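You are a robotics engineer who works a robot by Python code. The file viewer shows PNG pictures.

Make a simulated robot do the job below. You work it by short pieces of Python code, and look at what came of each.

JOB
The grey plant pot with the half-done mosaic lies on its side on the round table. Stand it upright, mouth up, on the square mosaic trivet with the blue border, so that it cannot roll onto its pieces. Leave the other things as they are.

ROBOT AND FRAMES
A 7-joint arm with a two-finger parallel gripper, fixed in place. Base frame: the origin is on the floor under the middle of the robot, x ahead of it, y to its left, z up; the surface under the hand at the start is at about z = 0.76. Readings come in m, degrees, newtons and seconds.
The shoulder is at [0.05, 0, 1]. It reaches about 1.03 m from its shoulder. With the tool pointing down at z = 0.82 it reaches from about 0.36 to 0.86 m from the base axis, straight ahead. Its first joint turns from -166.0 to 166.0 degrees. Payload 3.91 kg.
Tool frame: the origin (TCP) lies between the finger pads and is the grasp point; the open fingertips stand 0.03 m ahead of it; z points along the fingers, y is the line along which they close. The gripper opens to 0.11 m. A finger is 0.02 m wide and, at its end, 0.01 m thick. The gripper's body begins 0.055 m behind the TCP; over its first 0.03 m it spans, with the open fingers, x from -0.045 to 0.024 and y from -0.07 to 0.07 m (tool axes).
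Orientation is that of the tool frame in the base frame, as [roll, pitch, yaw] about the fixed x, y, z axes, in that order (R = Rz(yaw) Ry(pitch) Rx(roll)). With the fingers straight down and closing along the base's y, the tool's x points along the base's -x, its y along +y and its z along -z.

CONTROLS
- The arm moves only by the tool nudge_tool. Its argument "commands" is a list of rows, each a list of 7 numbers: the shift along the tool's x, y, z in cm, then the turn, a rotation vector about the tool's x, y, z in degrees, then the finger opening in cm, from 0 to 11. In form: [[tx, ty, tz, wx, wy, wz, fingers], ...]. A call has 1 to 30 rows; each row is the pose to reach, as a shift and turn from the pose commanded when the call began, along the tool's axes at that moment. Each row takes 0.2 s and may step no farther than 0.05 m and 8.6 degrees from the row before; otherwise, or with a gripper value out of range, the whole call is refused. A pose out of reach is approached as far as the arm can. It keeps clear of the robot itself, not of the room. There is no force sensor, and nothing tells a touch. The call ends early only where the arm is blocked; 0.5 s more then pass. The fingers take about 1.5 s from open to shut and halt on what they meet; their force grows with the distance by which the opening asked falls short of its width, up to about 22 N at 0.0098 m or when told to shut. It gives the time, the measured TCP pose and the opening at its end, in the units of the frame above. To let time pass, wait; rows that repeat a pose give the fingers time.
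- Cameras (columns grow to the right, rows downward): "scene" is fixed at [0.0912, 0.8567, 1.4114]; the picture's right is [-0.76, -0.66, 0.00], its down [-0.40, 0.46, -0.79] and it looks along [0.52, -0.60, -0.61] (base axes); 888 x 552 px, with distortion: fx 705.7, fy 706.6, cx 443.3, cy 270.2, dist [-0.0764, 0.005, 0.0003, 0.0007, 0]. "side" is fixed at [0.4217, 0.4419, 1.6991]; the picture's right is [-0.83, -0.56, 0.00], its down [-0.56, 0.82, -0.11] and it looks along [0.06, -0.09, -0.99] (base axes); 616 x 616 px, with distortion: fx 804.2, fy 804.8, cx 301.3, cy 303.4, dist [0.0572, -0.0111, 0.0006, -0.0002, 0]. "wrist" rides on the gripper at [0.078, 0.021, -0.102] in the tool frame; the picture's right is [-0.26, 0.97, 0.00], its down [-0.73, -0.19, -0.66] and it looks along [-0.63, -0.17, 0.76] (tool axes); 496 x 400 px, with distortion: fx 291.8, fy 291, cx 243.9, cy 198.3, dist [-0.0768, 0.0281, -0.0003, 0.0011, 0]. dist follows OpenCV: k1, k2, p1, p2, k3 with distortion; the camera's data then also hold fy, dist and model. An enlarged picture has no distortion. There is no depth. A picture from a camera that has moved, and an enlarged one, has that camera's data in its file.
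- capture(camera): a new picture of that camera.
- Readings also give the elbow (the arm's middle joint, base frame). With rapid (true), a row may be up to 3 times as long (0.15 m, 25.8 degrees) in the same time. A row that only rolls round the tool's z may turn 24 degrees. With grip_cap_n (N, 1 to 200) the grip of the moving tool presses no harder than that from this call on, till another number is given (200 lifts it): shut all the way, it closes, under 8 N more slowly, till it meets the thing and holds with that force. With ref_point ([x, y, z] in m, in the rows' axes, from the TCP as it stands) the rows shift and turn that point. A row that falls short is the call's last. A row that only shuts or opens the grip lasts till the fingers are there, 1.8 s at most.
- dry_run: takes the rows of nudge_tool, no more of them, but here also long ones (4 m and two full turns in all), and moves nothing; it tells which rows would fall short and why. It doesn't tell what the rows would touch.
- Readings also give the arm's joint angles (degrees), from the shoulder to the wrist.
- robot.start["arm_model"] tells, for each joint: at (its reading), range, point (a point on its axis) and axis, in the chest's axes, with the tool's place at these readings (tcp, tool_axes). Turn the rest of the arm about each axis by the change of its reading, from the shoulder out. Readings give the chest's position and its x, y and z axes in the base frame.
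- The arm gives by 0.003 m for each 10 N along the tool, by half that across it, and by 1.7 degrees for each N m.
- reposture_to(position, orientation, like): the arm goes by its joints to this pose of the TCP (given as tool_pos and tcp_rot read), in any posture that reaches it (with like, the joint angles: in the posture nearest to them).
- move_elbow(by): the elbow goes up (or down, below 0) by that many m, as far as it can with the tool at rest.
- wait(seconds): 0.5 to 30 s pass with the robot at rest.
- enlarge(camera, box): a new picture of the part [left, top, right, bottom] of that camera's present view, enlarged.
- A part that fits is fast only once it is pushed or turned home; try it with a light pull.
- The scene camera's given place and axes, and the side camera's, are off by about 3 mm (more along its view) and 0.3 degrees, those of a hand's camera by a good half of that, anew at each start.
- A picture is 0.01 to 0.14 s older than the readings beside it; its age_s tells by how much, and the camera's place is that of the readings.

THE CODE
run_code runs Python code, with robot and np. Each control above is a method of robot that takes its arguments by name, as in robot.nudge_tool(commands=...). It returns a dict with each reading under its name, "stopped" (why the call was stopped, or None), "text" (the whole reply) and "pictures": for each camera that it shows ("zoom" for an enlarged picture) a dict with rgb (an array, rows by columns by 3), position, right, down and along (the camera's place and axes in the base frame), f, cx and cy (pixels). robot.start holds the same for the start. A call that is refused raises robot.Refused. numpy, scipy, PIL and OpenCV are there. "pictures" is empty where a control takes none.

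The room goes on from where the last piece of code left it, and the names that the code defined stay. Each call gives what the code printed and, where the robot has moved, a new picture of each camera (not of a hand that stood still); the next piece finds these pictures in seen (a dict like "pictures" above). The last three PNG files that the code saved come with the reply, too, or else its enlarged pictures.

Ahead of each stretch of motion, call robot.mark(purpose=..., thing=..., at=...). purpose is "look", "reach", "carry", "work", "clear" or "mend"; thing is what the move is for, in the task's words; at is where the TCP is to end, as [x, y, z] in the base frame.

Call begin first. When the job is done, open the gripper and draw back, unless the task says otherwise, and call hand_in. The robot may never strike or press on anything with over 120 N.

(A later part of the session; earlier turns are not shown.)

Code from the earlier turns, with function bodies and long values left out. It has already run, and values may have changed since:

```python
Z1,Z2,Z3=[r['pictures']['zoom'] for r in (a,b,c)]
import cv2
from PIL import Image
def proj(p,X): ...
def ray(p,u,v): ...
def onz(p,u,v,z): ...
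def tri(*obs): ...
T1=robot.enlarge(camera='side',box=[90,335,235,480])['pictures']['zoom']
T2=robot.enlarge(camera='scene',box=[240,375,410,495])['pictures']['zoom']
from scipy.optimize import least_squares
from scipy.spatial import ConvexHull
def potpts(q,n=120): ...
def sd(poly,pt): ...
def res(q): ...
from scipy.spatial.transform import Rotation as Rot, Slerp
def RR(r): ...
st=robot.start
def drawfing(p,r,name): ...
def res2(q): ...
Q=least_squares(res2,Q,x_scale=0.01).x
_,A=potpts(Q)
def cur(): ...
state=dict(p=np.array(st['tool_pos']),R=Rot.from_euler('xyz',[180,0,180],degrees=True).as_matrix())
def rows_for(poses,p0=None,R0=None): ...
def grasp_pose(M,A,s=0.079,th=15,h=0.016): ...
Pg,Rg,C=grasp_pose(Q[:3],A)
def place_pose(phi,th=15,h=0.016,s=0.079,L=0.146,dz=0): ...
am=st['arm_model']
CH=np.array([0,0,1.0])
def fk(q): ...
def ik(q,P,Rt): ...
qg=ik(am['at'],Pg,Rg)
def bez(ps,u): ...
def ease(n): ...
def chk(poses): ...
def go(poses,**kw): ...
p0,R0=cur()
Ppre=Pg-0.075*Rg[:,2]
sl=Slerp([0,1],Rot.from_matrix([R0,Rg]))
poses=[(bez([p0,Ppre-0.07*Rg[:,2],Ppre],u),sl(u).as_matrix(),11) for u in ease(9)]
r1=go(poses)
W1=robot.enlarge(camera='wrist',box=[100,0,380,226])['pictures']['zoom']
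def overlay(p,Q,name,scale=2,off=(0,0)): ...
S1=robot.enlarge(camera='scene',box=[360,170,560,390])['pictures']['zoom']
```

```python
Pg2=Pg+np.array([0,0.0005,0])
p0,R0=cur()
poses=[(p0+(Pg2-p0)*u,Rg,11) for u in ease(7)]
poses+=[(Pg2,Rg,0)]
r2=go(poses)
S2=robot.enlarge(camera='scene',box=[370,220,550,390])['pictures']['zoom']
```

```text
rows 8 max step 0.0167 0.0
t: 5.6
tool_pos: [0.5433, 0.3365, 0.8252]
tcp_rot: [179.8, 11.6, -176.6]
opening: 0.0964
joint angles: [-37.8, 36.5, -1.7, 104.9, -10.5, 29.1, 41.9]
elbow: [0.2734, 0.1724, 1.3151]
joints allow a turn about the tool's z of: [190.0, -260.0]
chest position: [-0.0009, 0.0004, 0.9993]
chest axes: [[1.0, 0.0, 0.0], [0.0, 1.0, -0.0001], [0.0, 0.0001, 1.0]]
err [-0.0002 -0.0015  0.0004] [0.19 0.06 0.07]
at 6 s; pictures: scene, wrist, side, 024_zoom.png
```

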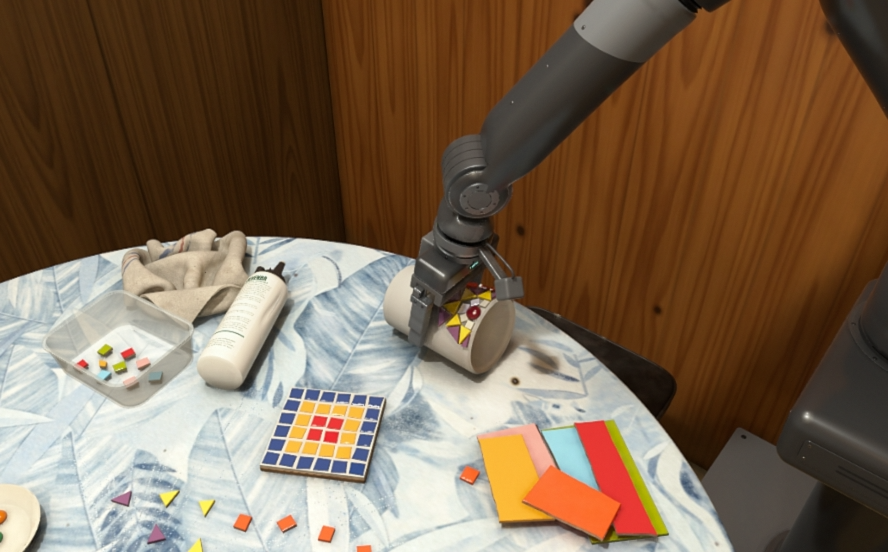

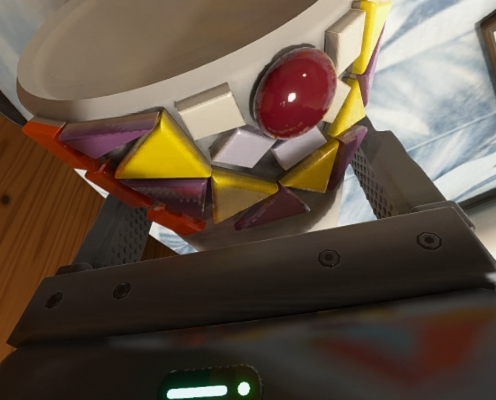

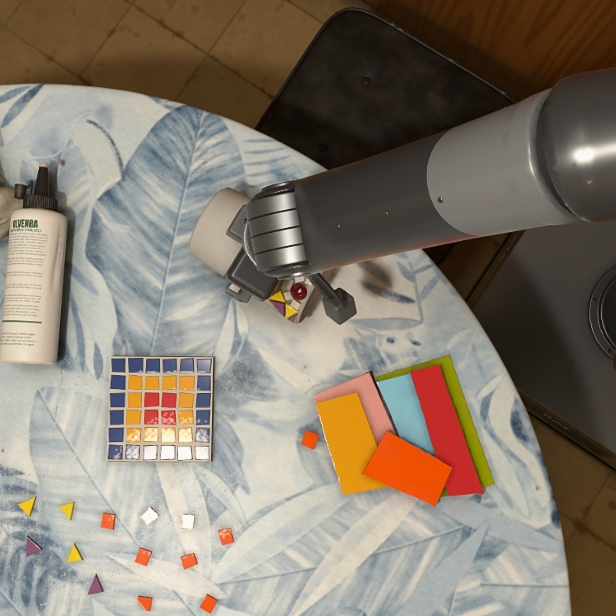

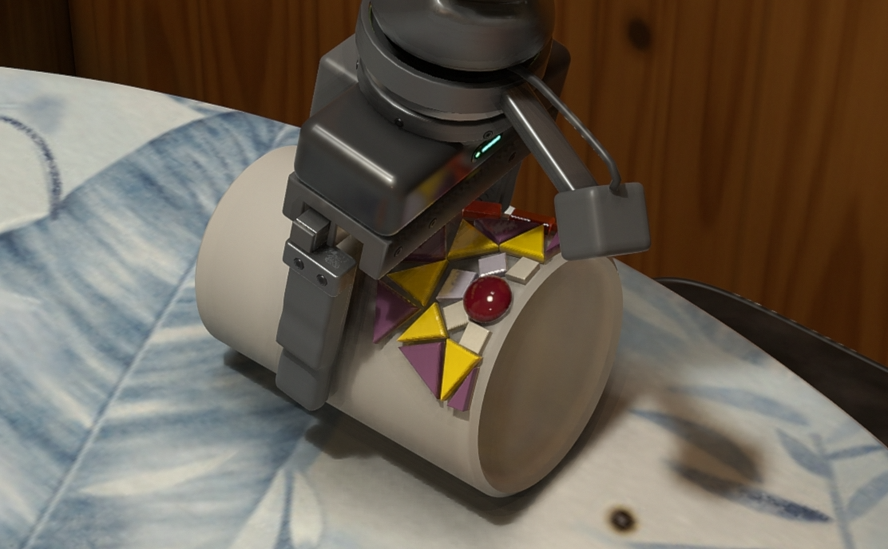

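```python
W2=seen['wrist']
def fixs(p):
    p=dict(p);p['position']=p['position']-0.003*p['right']-0.0049*p['down'];return p
cs=[]
for n,(a,b) in dict(tl=((85,92),(297,57)),tr=((521,94),(719,97)),br=((512,536),(623,461)),bl=((72,534),(150,408)),c=((297,312),(450,243))).items():
    X,e=tri((T1,*a),(fixs(T2),*b));cs.append(X);print(n,X.round(4),np.round(e,4))
print('spot',tri((Z1,543,461),(fixs(Z2),655,487)))
print('trivet bottom',tri((T1,521,538),(fixs(T2),630,492)))
TRI=np.r_[np.mean(cs[:4],0)[:2],cs[4][2]];print(TRI)
Pp,Rp=place_pose(105,L=0.147)
Cl=Rg.T@(C-Pg)
Rings,_=potpts(Q);potT=(np.vstack(Rings)-Pg)@Rg
C0=Pg2+Rg@Cl;C1=Pp+Rp@Cl+[0,0,0.025]
sl=Slerp([0,1],Rot.from_matrix([Rg,Rp]))
n=25;poses=[]
for k,u in enumerate(ease(n)):
    tt=(k+1)/n
    w=np.clip((tt-0.12)/0.82,0,1);w=(1-np.cos(np.pi*w))/2*0.65+0.35*w*w*(3-2*w)
    R=sl(w).as_matrix()
    Cc=bez([C0,C0+[0,0,0.11],(C0+C1)/2+[0,0,0.09],C1+[0,0,0.06],C1],u)
    poses.append((Cc-R@Cl,R,0))
chk(poses)
for p,R,g in poses: print(p.round(3),'pot low',round((potT@R.T+p)[:,2].min(),3),round(np.degrees(Rot.from_matrix(Rg.T@R).magnitude())))
carry=poses
print(robot.dry_run(commands=[list(map(float,x)) for x in rows_for(poses)])['text'])
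```

```text
tl [0.6254 0.5314 0.7719] [0.0005 0.0005]
tr [0.5276 0.4661 0.7722] [0.0003 0.0003]
br [0.4628 0.5641 0.7729] [0.0001 0.0001]
bl [0.5602 0.6293 0.7737] [0.0003 0.0003]
c [0.5439 0.5476 0.7735] [0.0003 0.0003]
spot (array([0.43032332, 0.33340878, 0.76089432]), [np.float64(0.0007517407391455891), np.float64(0.0007517407391454982)])
trivet bottom (array([0.4608942 , 0.56456167, 0.76267826]), [np.float64(9.255493816278607e-05), np.float64(9.255493816277495e-05)])
[0.54397473 0.54775489 0.77346132]
rows 25 max step 0.0185 8.38
[0.543 0.338 0.827] pot low 0.763 0
[0.543 0.338 0.832] pot low 0.768 0
[0.543 0.339 0.84 ] pot low 0.776 0
[0.544 0.34  0.85 ] pot low 0.786 1
[0.544 0.343 0.862] pot low 0.796 3
[0.544 0.348 0.874] pot low 0.807 6
[0.545 0.355 0.887] pot low 0.816 10
[0.546 0.365 0.899] pot low 0.824 16
[0.547 0.377 0.909] pot low 0.831 22
[0.548 0.392 0.917] pot low 0.835 29
[0.548 0.409 0.923] pot low 0.838 37
[0.549 0.427 0.927] pot low 0.839 45
[0.55  0.445 0.928] pot low 0.839 54
[0.55  0.463 0.927] pot low 0.837 62
[0.55  0.48  0.924] pot low 0.834 70
[0.55  0.495 0.92 ] pot low 0.831 78
[0.55  0.507 0.914] pot low 0.827 86
[0.55  0.516 0.907] pot low 0.823 92
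[0.549 0.523 0.899] pot low 0.819 98
[0.549 0.528 0.892] pot low 0.814 103
[0.548 0.531 0.885] pot low 0.81 107
[0.548 0.532 0.879] pot low 0.806 110
[0.548 0.533 0.874] pot low 0.802 111
[0.548 0.533 0.872] pot low 0.8 111
[0.548 0.533 0.871] pot low 0.799 111
every row is in reach
at 6 s; pictures: scene, wrist, side
```

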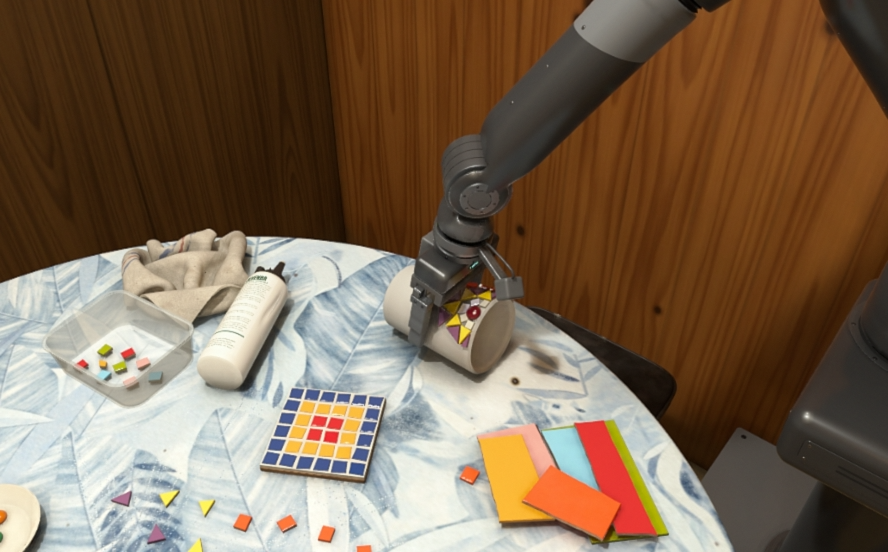

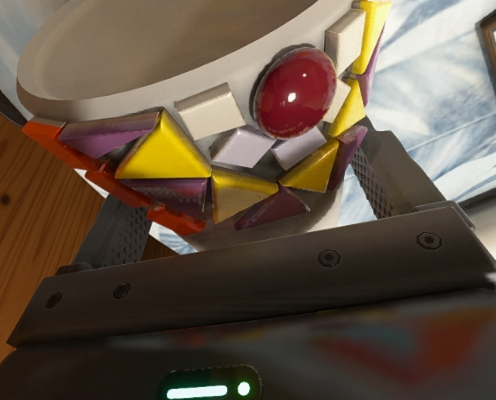

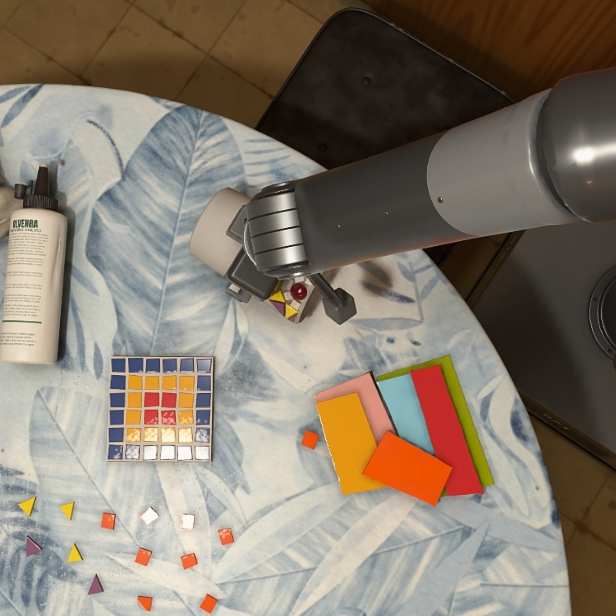

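```python
robot.mark(purpose='carry',thing='grey plant pot',at=Pp.tolist())
r3=go(carry)
H1=robot.enlarge(camera='scene',box=[220,260,440,500])['pictures']['zoom']
H2=robot.enlarge(camera='side',box=[50,300,260,510])['pictures']['zoom']
```

```text
rows 25 max step 0.0185 8.38
t: 10.8
tool_pos: [0.5477, 0.5327, 0.8708]
tcp_rot: [-179.8, -74.7, 104.7]
opening: 0.0964
joint angles: [-9.4, 60.4, 34.4, 86.8, 70.0, 47.3, 44.0]
elbow: [0.4218, 0.0865, 1.1765]
joints allow a turn about the tool's z of: [130.0, -300.0]
chest position: [-0.0007, 0.0004, 0.9993]
chest axes: [[1.0, 0.0, -0.0002], [0.0, 1.0, -0.0002], [0.0002, 0.0002, 1.0]]
err [-0.0003 -0.0001  0.0002] [-0.3  -0.03 -0.11]
at 11 s; pictures: scene, wrist, side, 029_zoom.png, 030_zoom.png
```

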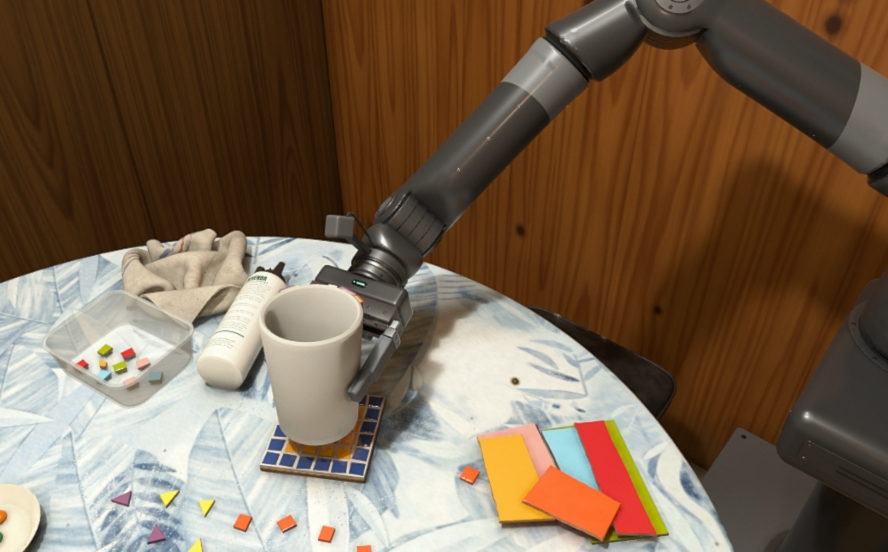

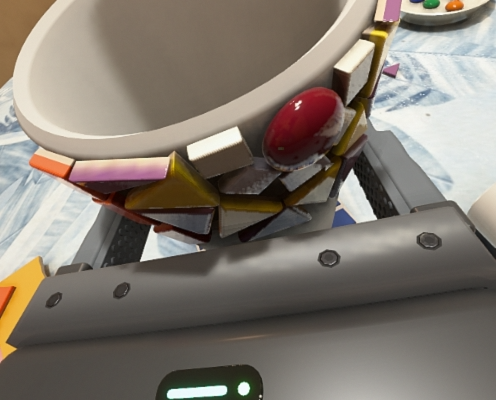

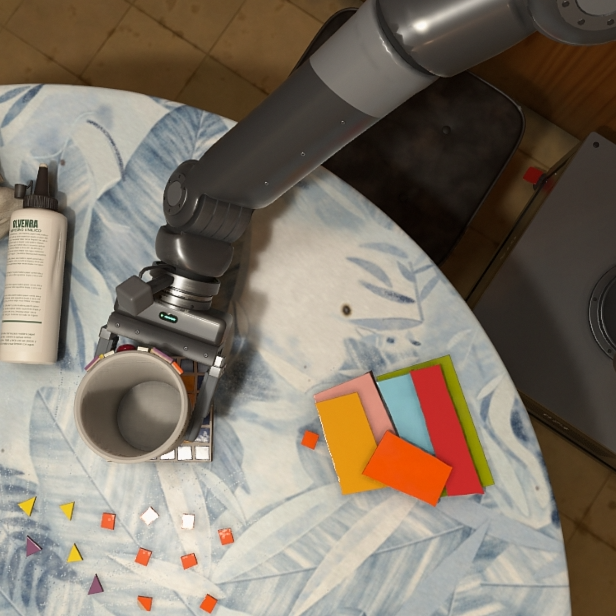

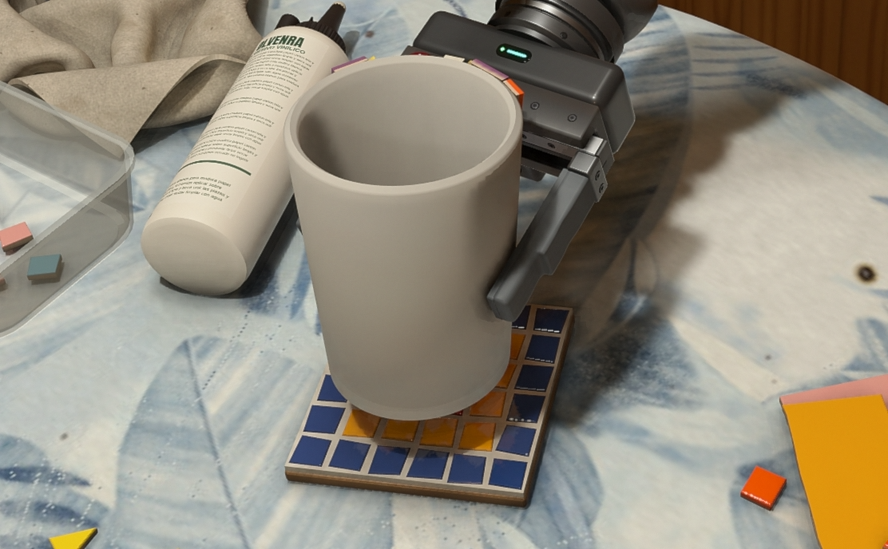

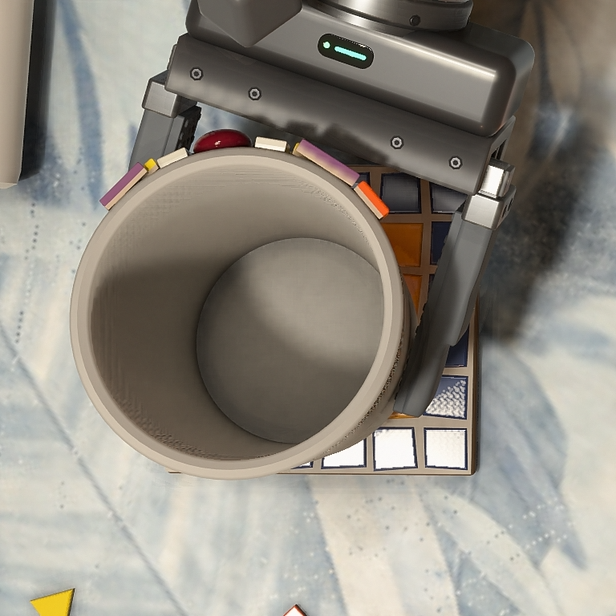

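```python
W3=seen['wrist']
def potpts2(M,a,n=180):
    L,rm,rb=Q[5:8];a=a/np.linalg.norm(a)
    u=np.cross([1,0,0],a);u/=np.linalg.norm(u);v=np.cross(a,u)
    t=np.linspace(0,2*np.pi,n,endpoint=False)
    ring=lambda s,r: M+s*a+r*(np.outer(np.cos(t),u)+np.outer(np.sin(t),v))
    return [ring(0,rm-0.002),ring(0.003,rm),ring(L-0.004,rb),ring(L,rb-0.003)]
Image.fromarray(cv2.resize(H1['rgb'][30:450,230:600],None,fx=2.4,fy=2.4,interpolation=cv2.INTER_CUBIC)).save('h1.png')
obs2=[(fixs(H1),[(285,125),(296,190),(310,275),(325,365),(345,397),(380,415),(420,419),(460,411),(495,387),(510,355),(517,220),(521,160),(523,118),(400,55),(310,84)]),
      (H2,[(71,312),(85,245),(88,385),(130,440),(180,469),(240,478),(290,469),(350,445),(385,412),(400,265),(240,147)])]
def res3(q):
    R=potpts2(q[:3],np.r_[q[3:5],-1]);out=[]
    for p,pts in obs2:
        d=np.linalg.norm(p['position']-q[:3]);out+=list(sd(proj(p,np.vstack(R)),pts)*d/p['f']*1000)
    return np.array(out)
s=least_squares(res3,[0.544,0.548,0.945,0,0],x_scale=0.01,loss='soft_l1');q=s.x
a=np.r_[q[3:5],-1];a/=np.linalg.norm(a);M=q[:3]
print(q.round(4),res3(q).round(1));print('lean',np.degrees(np.arccos(-a[2])),'base',M+a*Q[5],'axis in tool',state['R'].T@a, 'before',Rg.T@A)
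for i,(p,pts) in enumerate(obs2):
    im=p['rgb'].copy()
    for r in potpts2(M,a): cv2.polylines(im,[np.int32(proj(p,r)*16)],True,(0,255,0),1,cv2.LINE_AA,4)
    Image.fromarray(im).save(f'o{i}.png')
# pivot from the wrist pictures: tile corners before / after
print(W2['position'],W3['position'])
```

```text
[ 0.5453  0.5405  0.947  -0.0155  0.1048] [ 0.6 -0.3  0.3  0.9 -0.1 -0.2 -0.1  0.9  1.2  0.8 -0.1 -0.1 -0.2 -0.
  1.4 -0.   0.8 -0.8 -0.6 -0.1  0.3  0.7  0.  -1.2  0.3 -0.3]
lean 6.047128483953738 base [0.54302821 0.55584172 0.80098655] axis in tool [-0.93346578  0.01209996  0.3584623 ] before [-9.65925826e-01 -1.87754512e-18  2.58819045e-01]
[0.4468 0.352  0.91  ] [0.587  0.4621 0.9735]
at 11 s; pictures: h1.png, o0.png, o1.png
```

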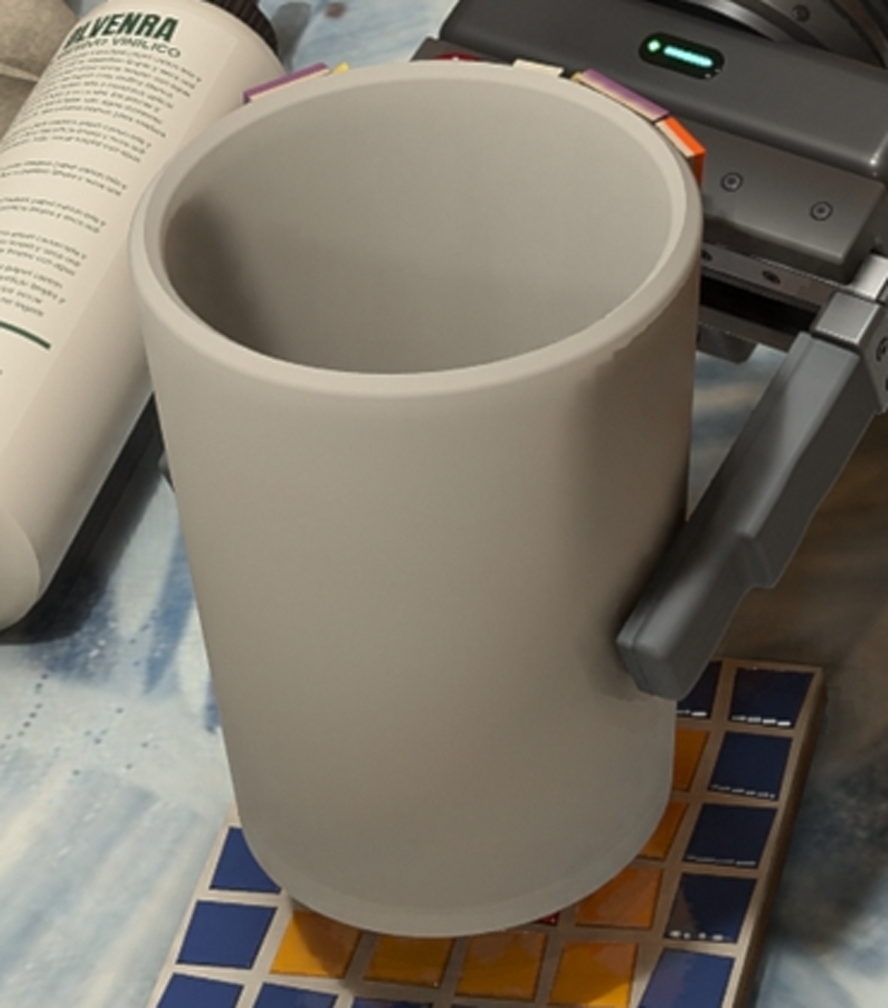

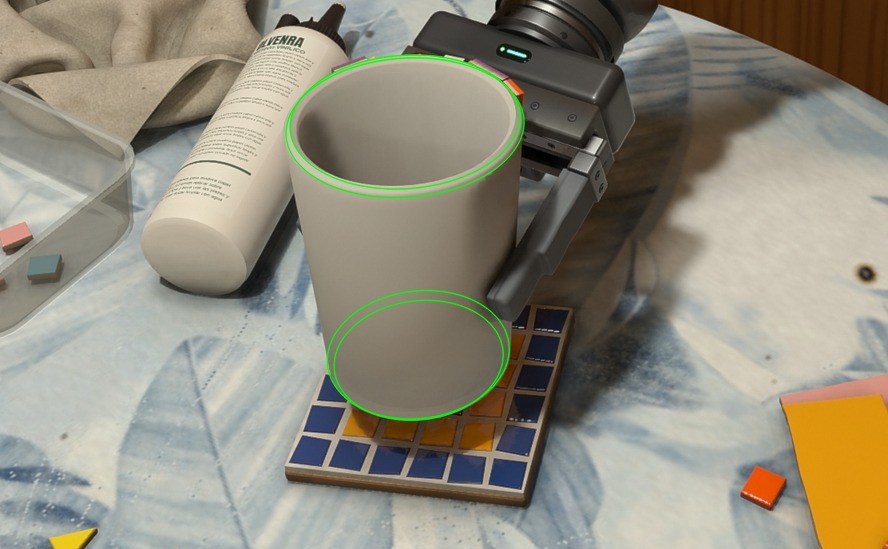

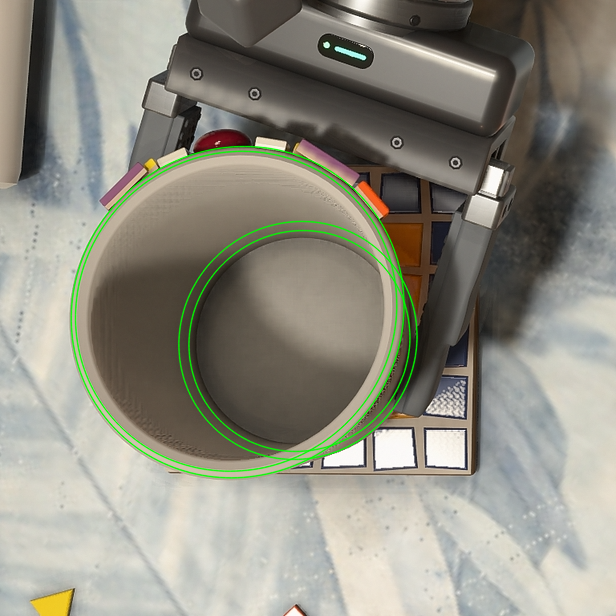

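```python
W3z=robot.enlarge(camera='wrist',box=[0,0,400,322])['pictures']['zoom']
im=cv2.resize(W3z['rgb'],None,fx=2,fy=2,interpolation=cv2.INTER_CUBIC)
for r in potpts2(M,a)[:2]: cv2.polylines(im,[np.int32((proj(W3z,r)*2+.5)*16)],True,(0,255,0),1,cv2.LINE_AA,4)
Image.fromarray(im).save('w3.png')
# in-hand estimate: pot pivots about the finger contact
Pm,Rm=np.array(r3['tool_pos']),RR(r3)
Cl2=RR(r2).T@(C-np.array(r2['tool_pos']));Cl2[1]=0
Cn=Pm+Rm@Cl2;print('in-hand centre',Cn,'fit centre',M+a*0.079,'base',Cn+a*(Q[5]-0.079))
# gem: position in the tool frame before and after, from the pot model
def hit(p,u,v,M,a,extra):
    d=ray(p,u,v)
    ts=np.linspace(0.02,0.2,3600);X=p['position']+np.outer(ts,d);s=(X-M)@a;r=np.linalg.norm(X-M-np.outer(s,a),axis=1)
    i=np.argmax(r<Q[6]+(Q[7]-Q[6])*s/Q[5]+extra);return s[i]
for (b,c,e) in [((295,93),(303,128),0.005),((175,102),(186,145),0.004),((228,83),(238,126),0.004)]:
    print('s before',round(hit(W2,*b,Q[:3],A,e),4),'after',round(hit(W3,*c,M,a,e),4))
```

```text
in-hand centre [0.54363414 0.54797213 0.86630565] fit centre [0.54407312 0.54876949 0.86847075] base [0.54258924 0.55504435 0.79882145]
s before 0.0077 after 0.0026
s before 0.0002 after -0.0047
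s before 0.0004 after -0.0043
at 11 s; pictures: w3.png
```

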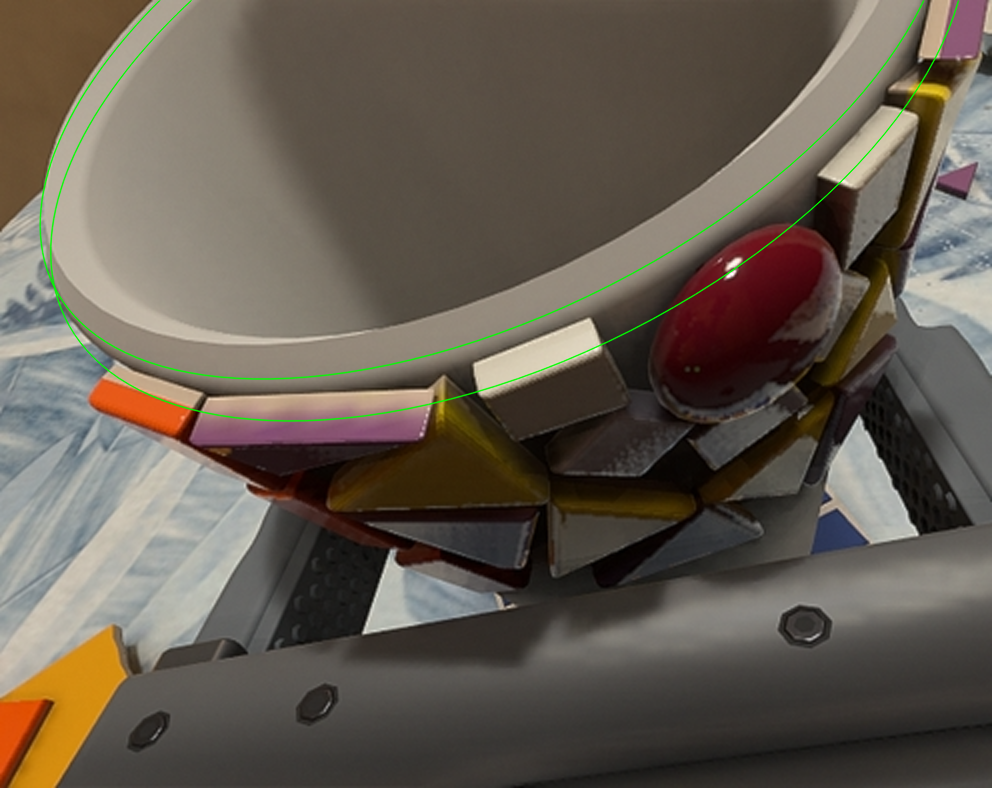

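```python
p0,R0=cur()
B=(M+a*Q[5]+Cn+a*(Q[5]-0.079))/2
Bl=R0.T@(B-p0)
Rf=R0@Rot.from_rotvec([0,1,0]*np.array(1.0)*np.radians(6)).as_matrix()
al=R0.T@a
if (Rf@al)[2]>a[2]: Rf=R0@Rot.from_rotvec(np.array([0,-1.0,0])*np.radians(6)).as_matrix()
print('axis after',Rf@al,'tool z',Rf[:,2])
Bf=TRI+[0,0,-0.0005]
sl=Slerp([0,1],Rot.from_matrix([R0,Rf]))
n=9;poses=[]
for k,u in enumerate(ease(n)):
    w=min(1,(k+1)/6);w=(1-np.cos(np.pi*w))/2
    R=sl(w).as_matrix();b=np.r_[B[:2]+(Bf[:2]-B[:2])*w,B[2]+(Bf[2]-B[2])*u]
    poses.append((b-R@Bl,R,0))
robot.mark(purpose='carry',thing='grey plant pot',at=poses[-1][0].tolist())
r4=go(poses)
H3=robot.enlarge(camera='scene',box=[220,260,440,500])['pictures']['zoom']
H4=robot.enlarge(camera='side',box=[50,300,260,510])['pictures']['zoom']
for i,p in enumerate((fixs(H3),H4)):
    im=p['rgb'].copy()
    for r in potpts2(TRI+[0,0,Q[5]],np.array([0,0,-1.]))[1:]: cv2.polylines(im,[np.int32(proj(p,r)*16)],True,(0,255,0),1,cv2.LINE_AA,4)
    Image.fromarray(im).save(f'o{i}.png')
```

```text
axis after [ 0.01165424  0.00325647 -0.99992678] tool z [-0.24162839  0.90176944 -0.35836795]
rows 9 max step 0.0044 1.5
t: 12.7
tool_pos: [0.5471, 0.5327, 0.8466]
tcp_rot: [179.7, -69.1, 105.3]
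opening: 0.0963
joint angles: [-11.8, 59.9, 31.4, 86.4, 67.4, 44.6, 46.4]
elbow: [0.414, 0.0974, 1.1803]
joints allow a turn about the tool's z of: [130.0, -300.0]
chest position: [-0.0008, 0.0005, 0.9993]
chest axes: [[1.0, 0.0, -0.0002], [0.0, 1.0, -0.0002], [0.0002, 0.0002, 1.0]]
err [-0.0001  0.0003  0.0009] [ 0.12 -0.08  0.02]
at 13 s; pictures: scene, wrist, side, o0.png, o1.png
```

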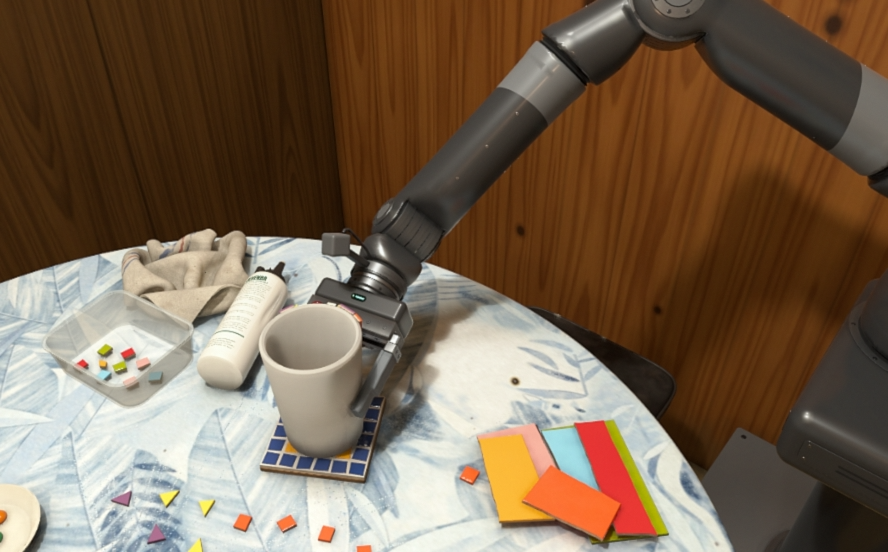

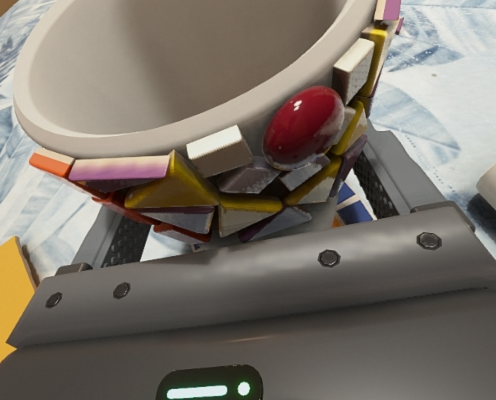

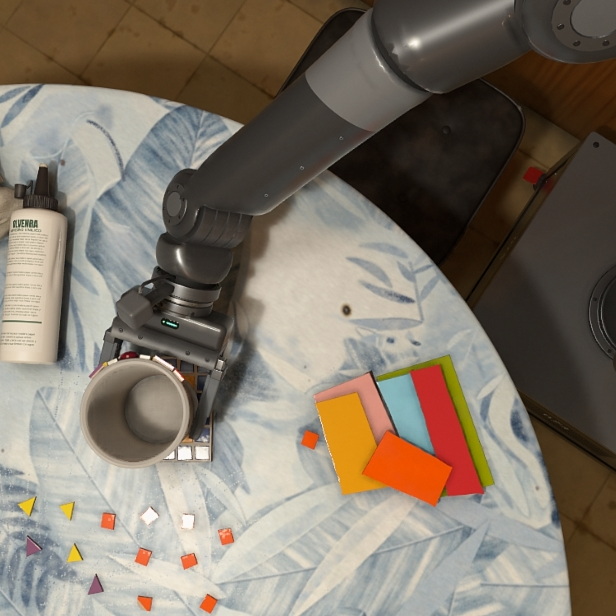

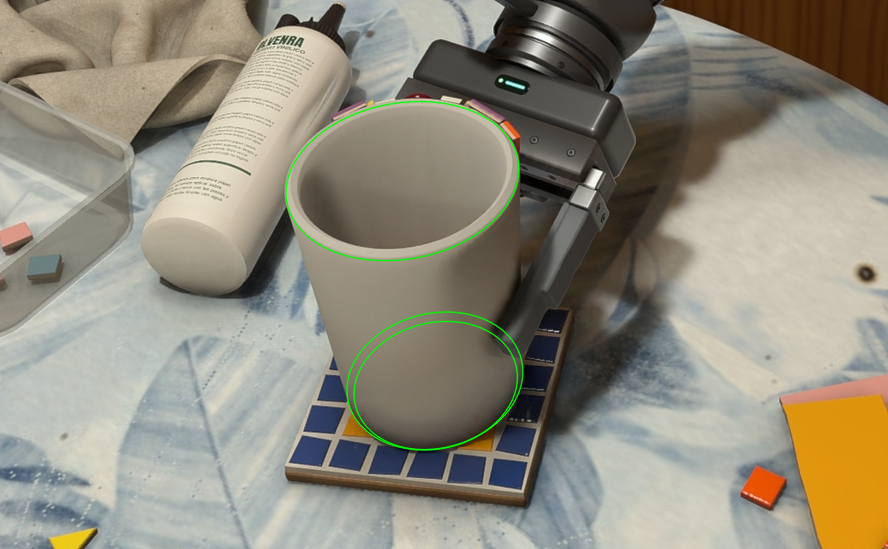

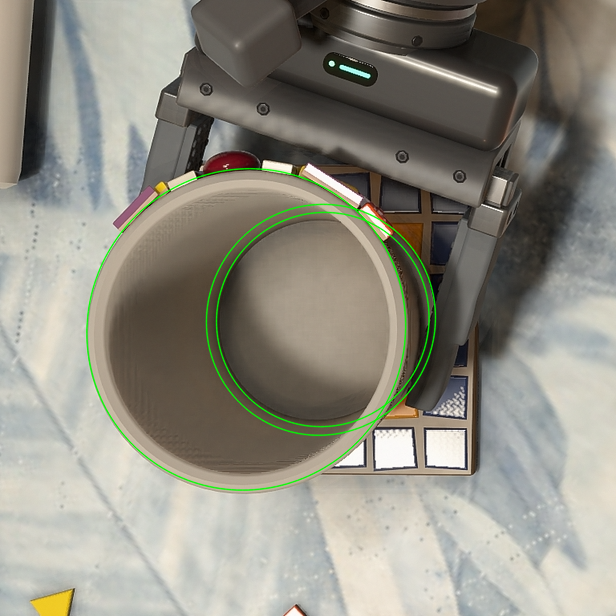

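```python
p0,R0=cur();z=R0[:,2]
Pe=p0-0.13*z+np.array([0,0,0.05])
poses=[(p0,R0,11)]+[(bez([p0,p0-0.07*z,p0-0.115*z,Pe],u),R0,11) for u in ease(10)]
robot.mark(purpose='clear',thing='grey plant pot',at=Pe.tolist())
r5=go(poses)
F1=robot.enlarge(camera='scene',box=[220,260,440,500])['pictures']['zoom']
F2=robot.enlarge(camera='side',box=[50,300,260,510])['pictures']['zoom']
```

```text
rows 11 max step 0.0241 0.0
t: 15.7
tool_pos: [0.5764, 0.4143, 0.9423]
tcp_rot: [179.9, -69.0, 105.3]
opening: 0.1102
joint angles: [-1.1, 47.2, 29.6, 93.2, 62.8, 55.6, 52.1]
elbow: [0.3831, 0.0232, 1.2601]
joints allow a turn about the tool's z of: [120.0, -310.0]
chest position: [-0.0008, 0.0004, 0.9993]
chest axes: [[1.0, 0.0, -0.0001], [0.0, 1.0, 0.0], [0.0001, 0.0, 1.0]]
err [-0.0022 -0.0009  0.    ] [ 0.01 -0.03  0.21]
at 16 s; pictures: scene, wrist, side, 038_zoom.png, 039_zoom.png
```

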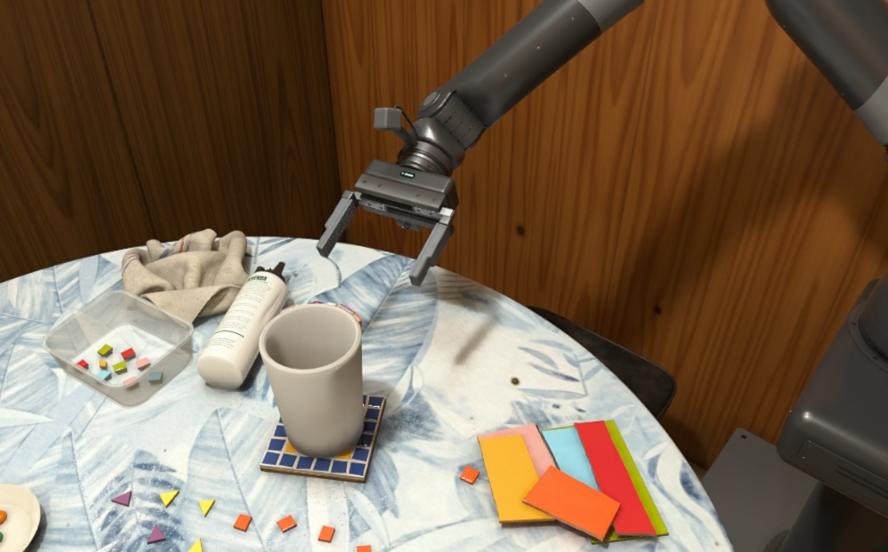

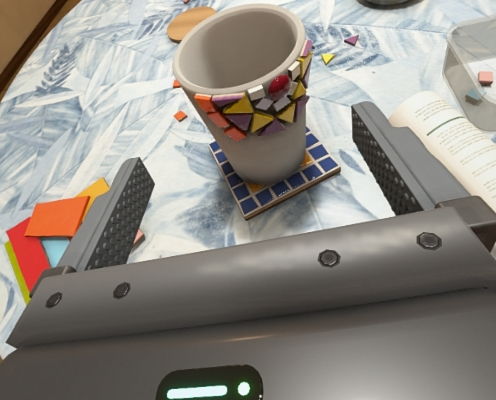

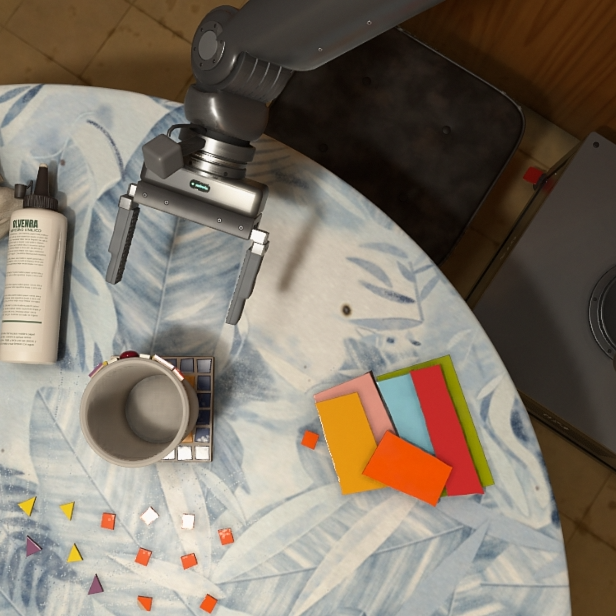

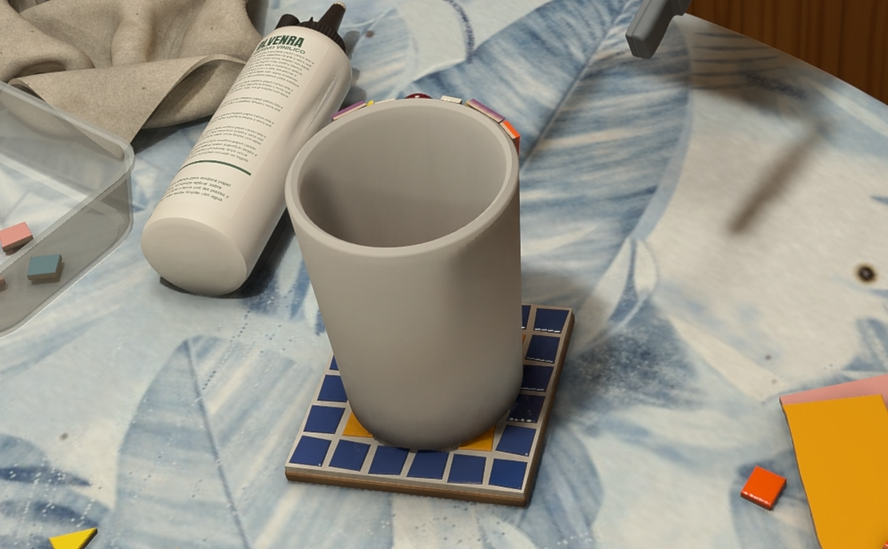

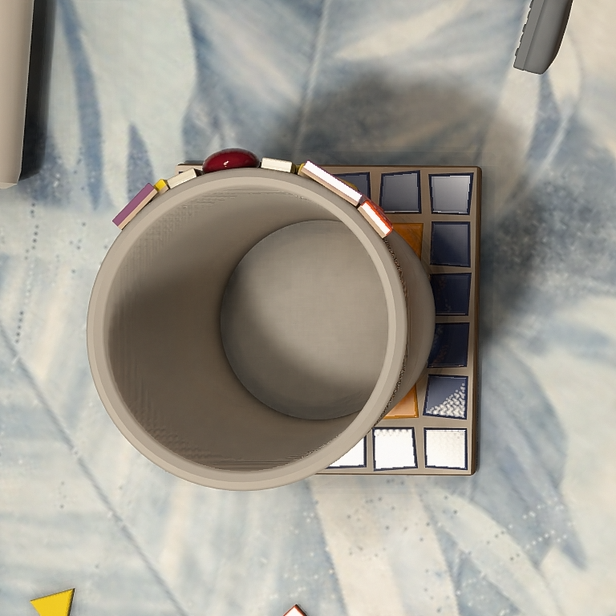

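```python
F3=robot.enlarge(camera='wrist',box=[160,0,360,225])['pictures']['zoom']
Image.fromarray(cv2.resize(F3['rgb'],None,fx=2,fy=2,interpolation=cv2.INTER_CUBIC)).save('f3.png')
for c in ('scene','side'):
    d=np.abs(seen[c]['rgb'].astype(int)-st['pictures'][c]['rgb'].astype(int))
    Image.fromarray(np.clip(d*3,0,255).astype(np.uint8)).save(f'd_{c}.png')
```

```text
at 16 s; pictures: f3.png, d_scene.png, d_side.png
```

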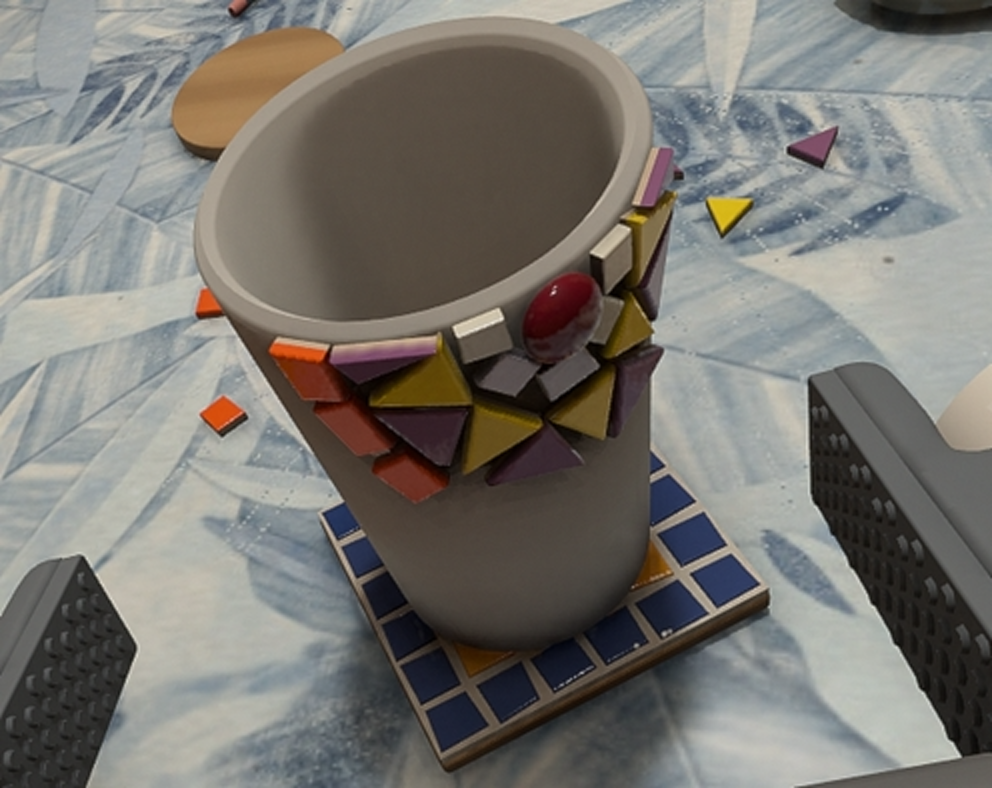

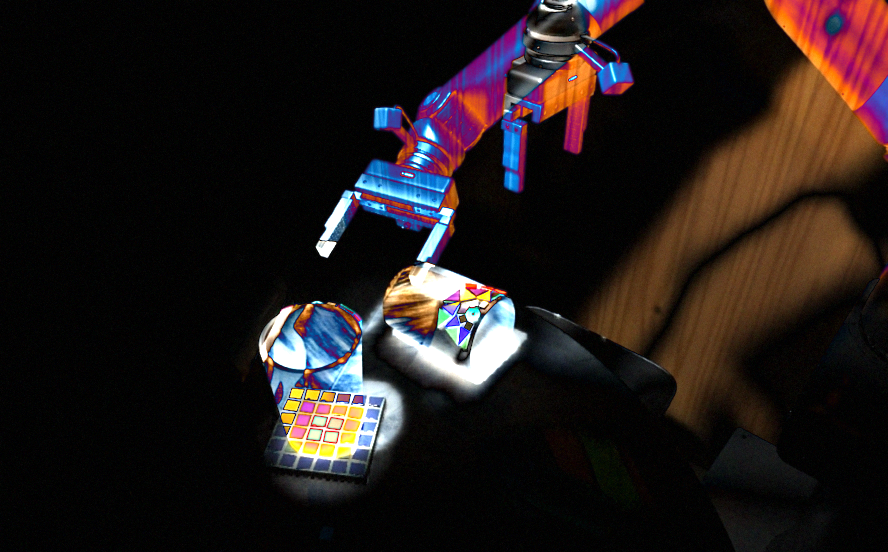

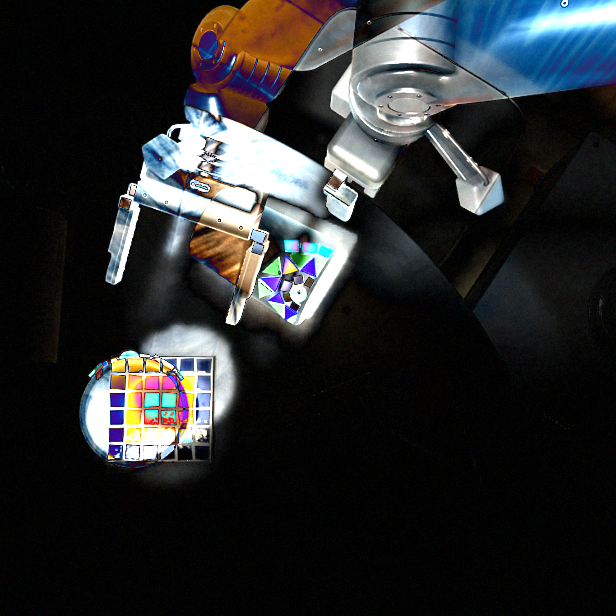

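Request:
hand_in()

```text
Handed in.
```

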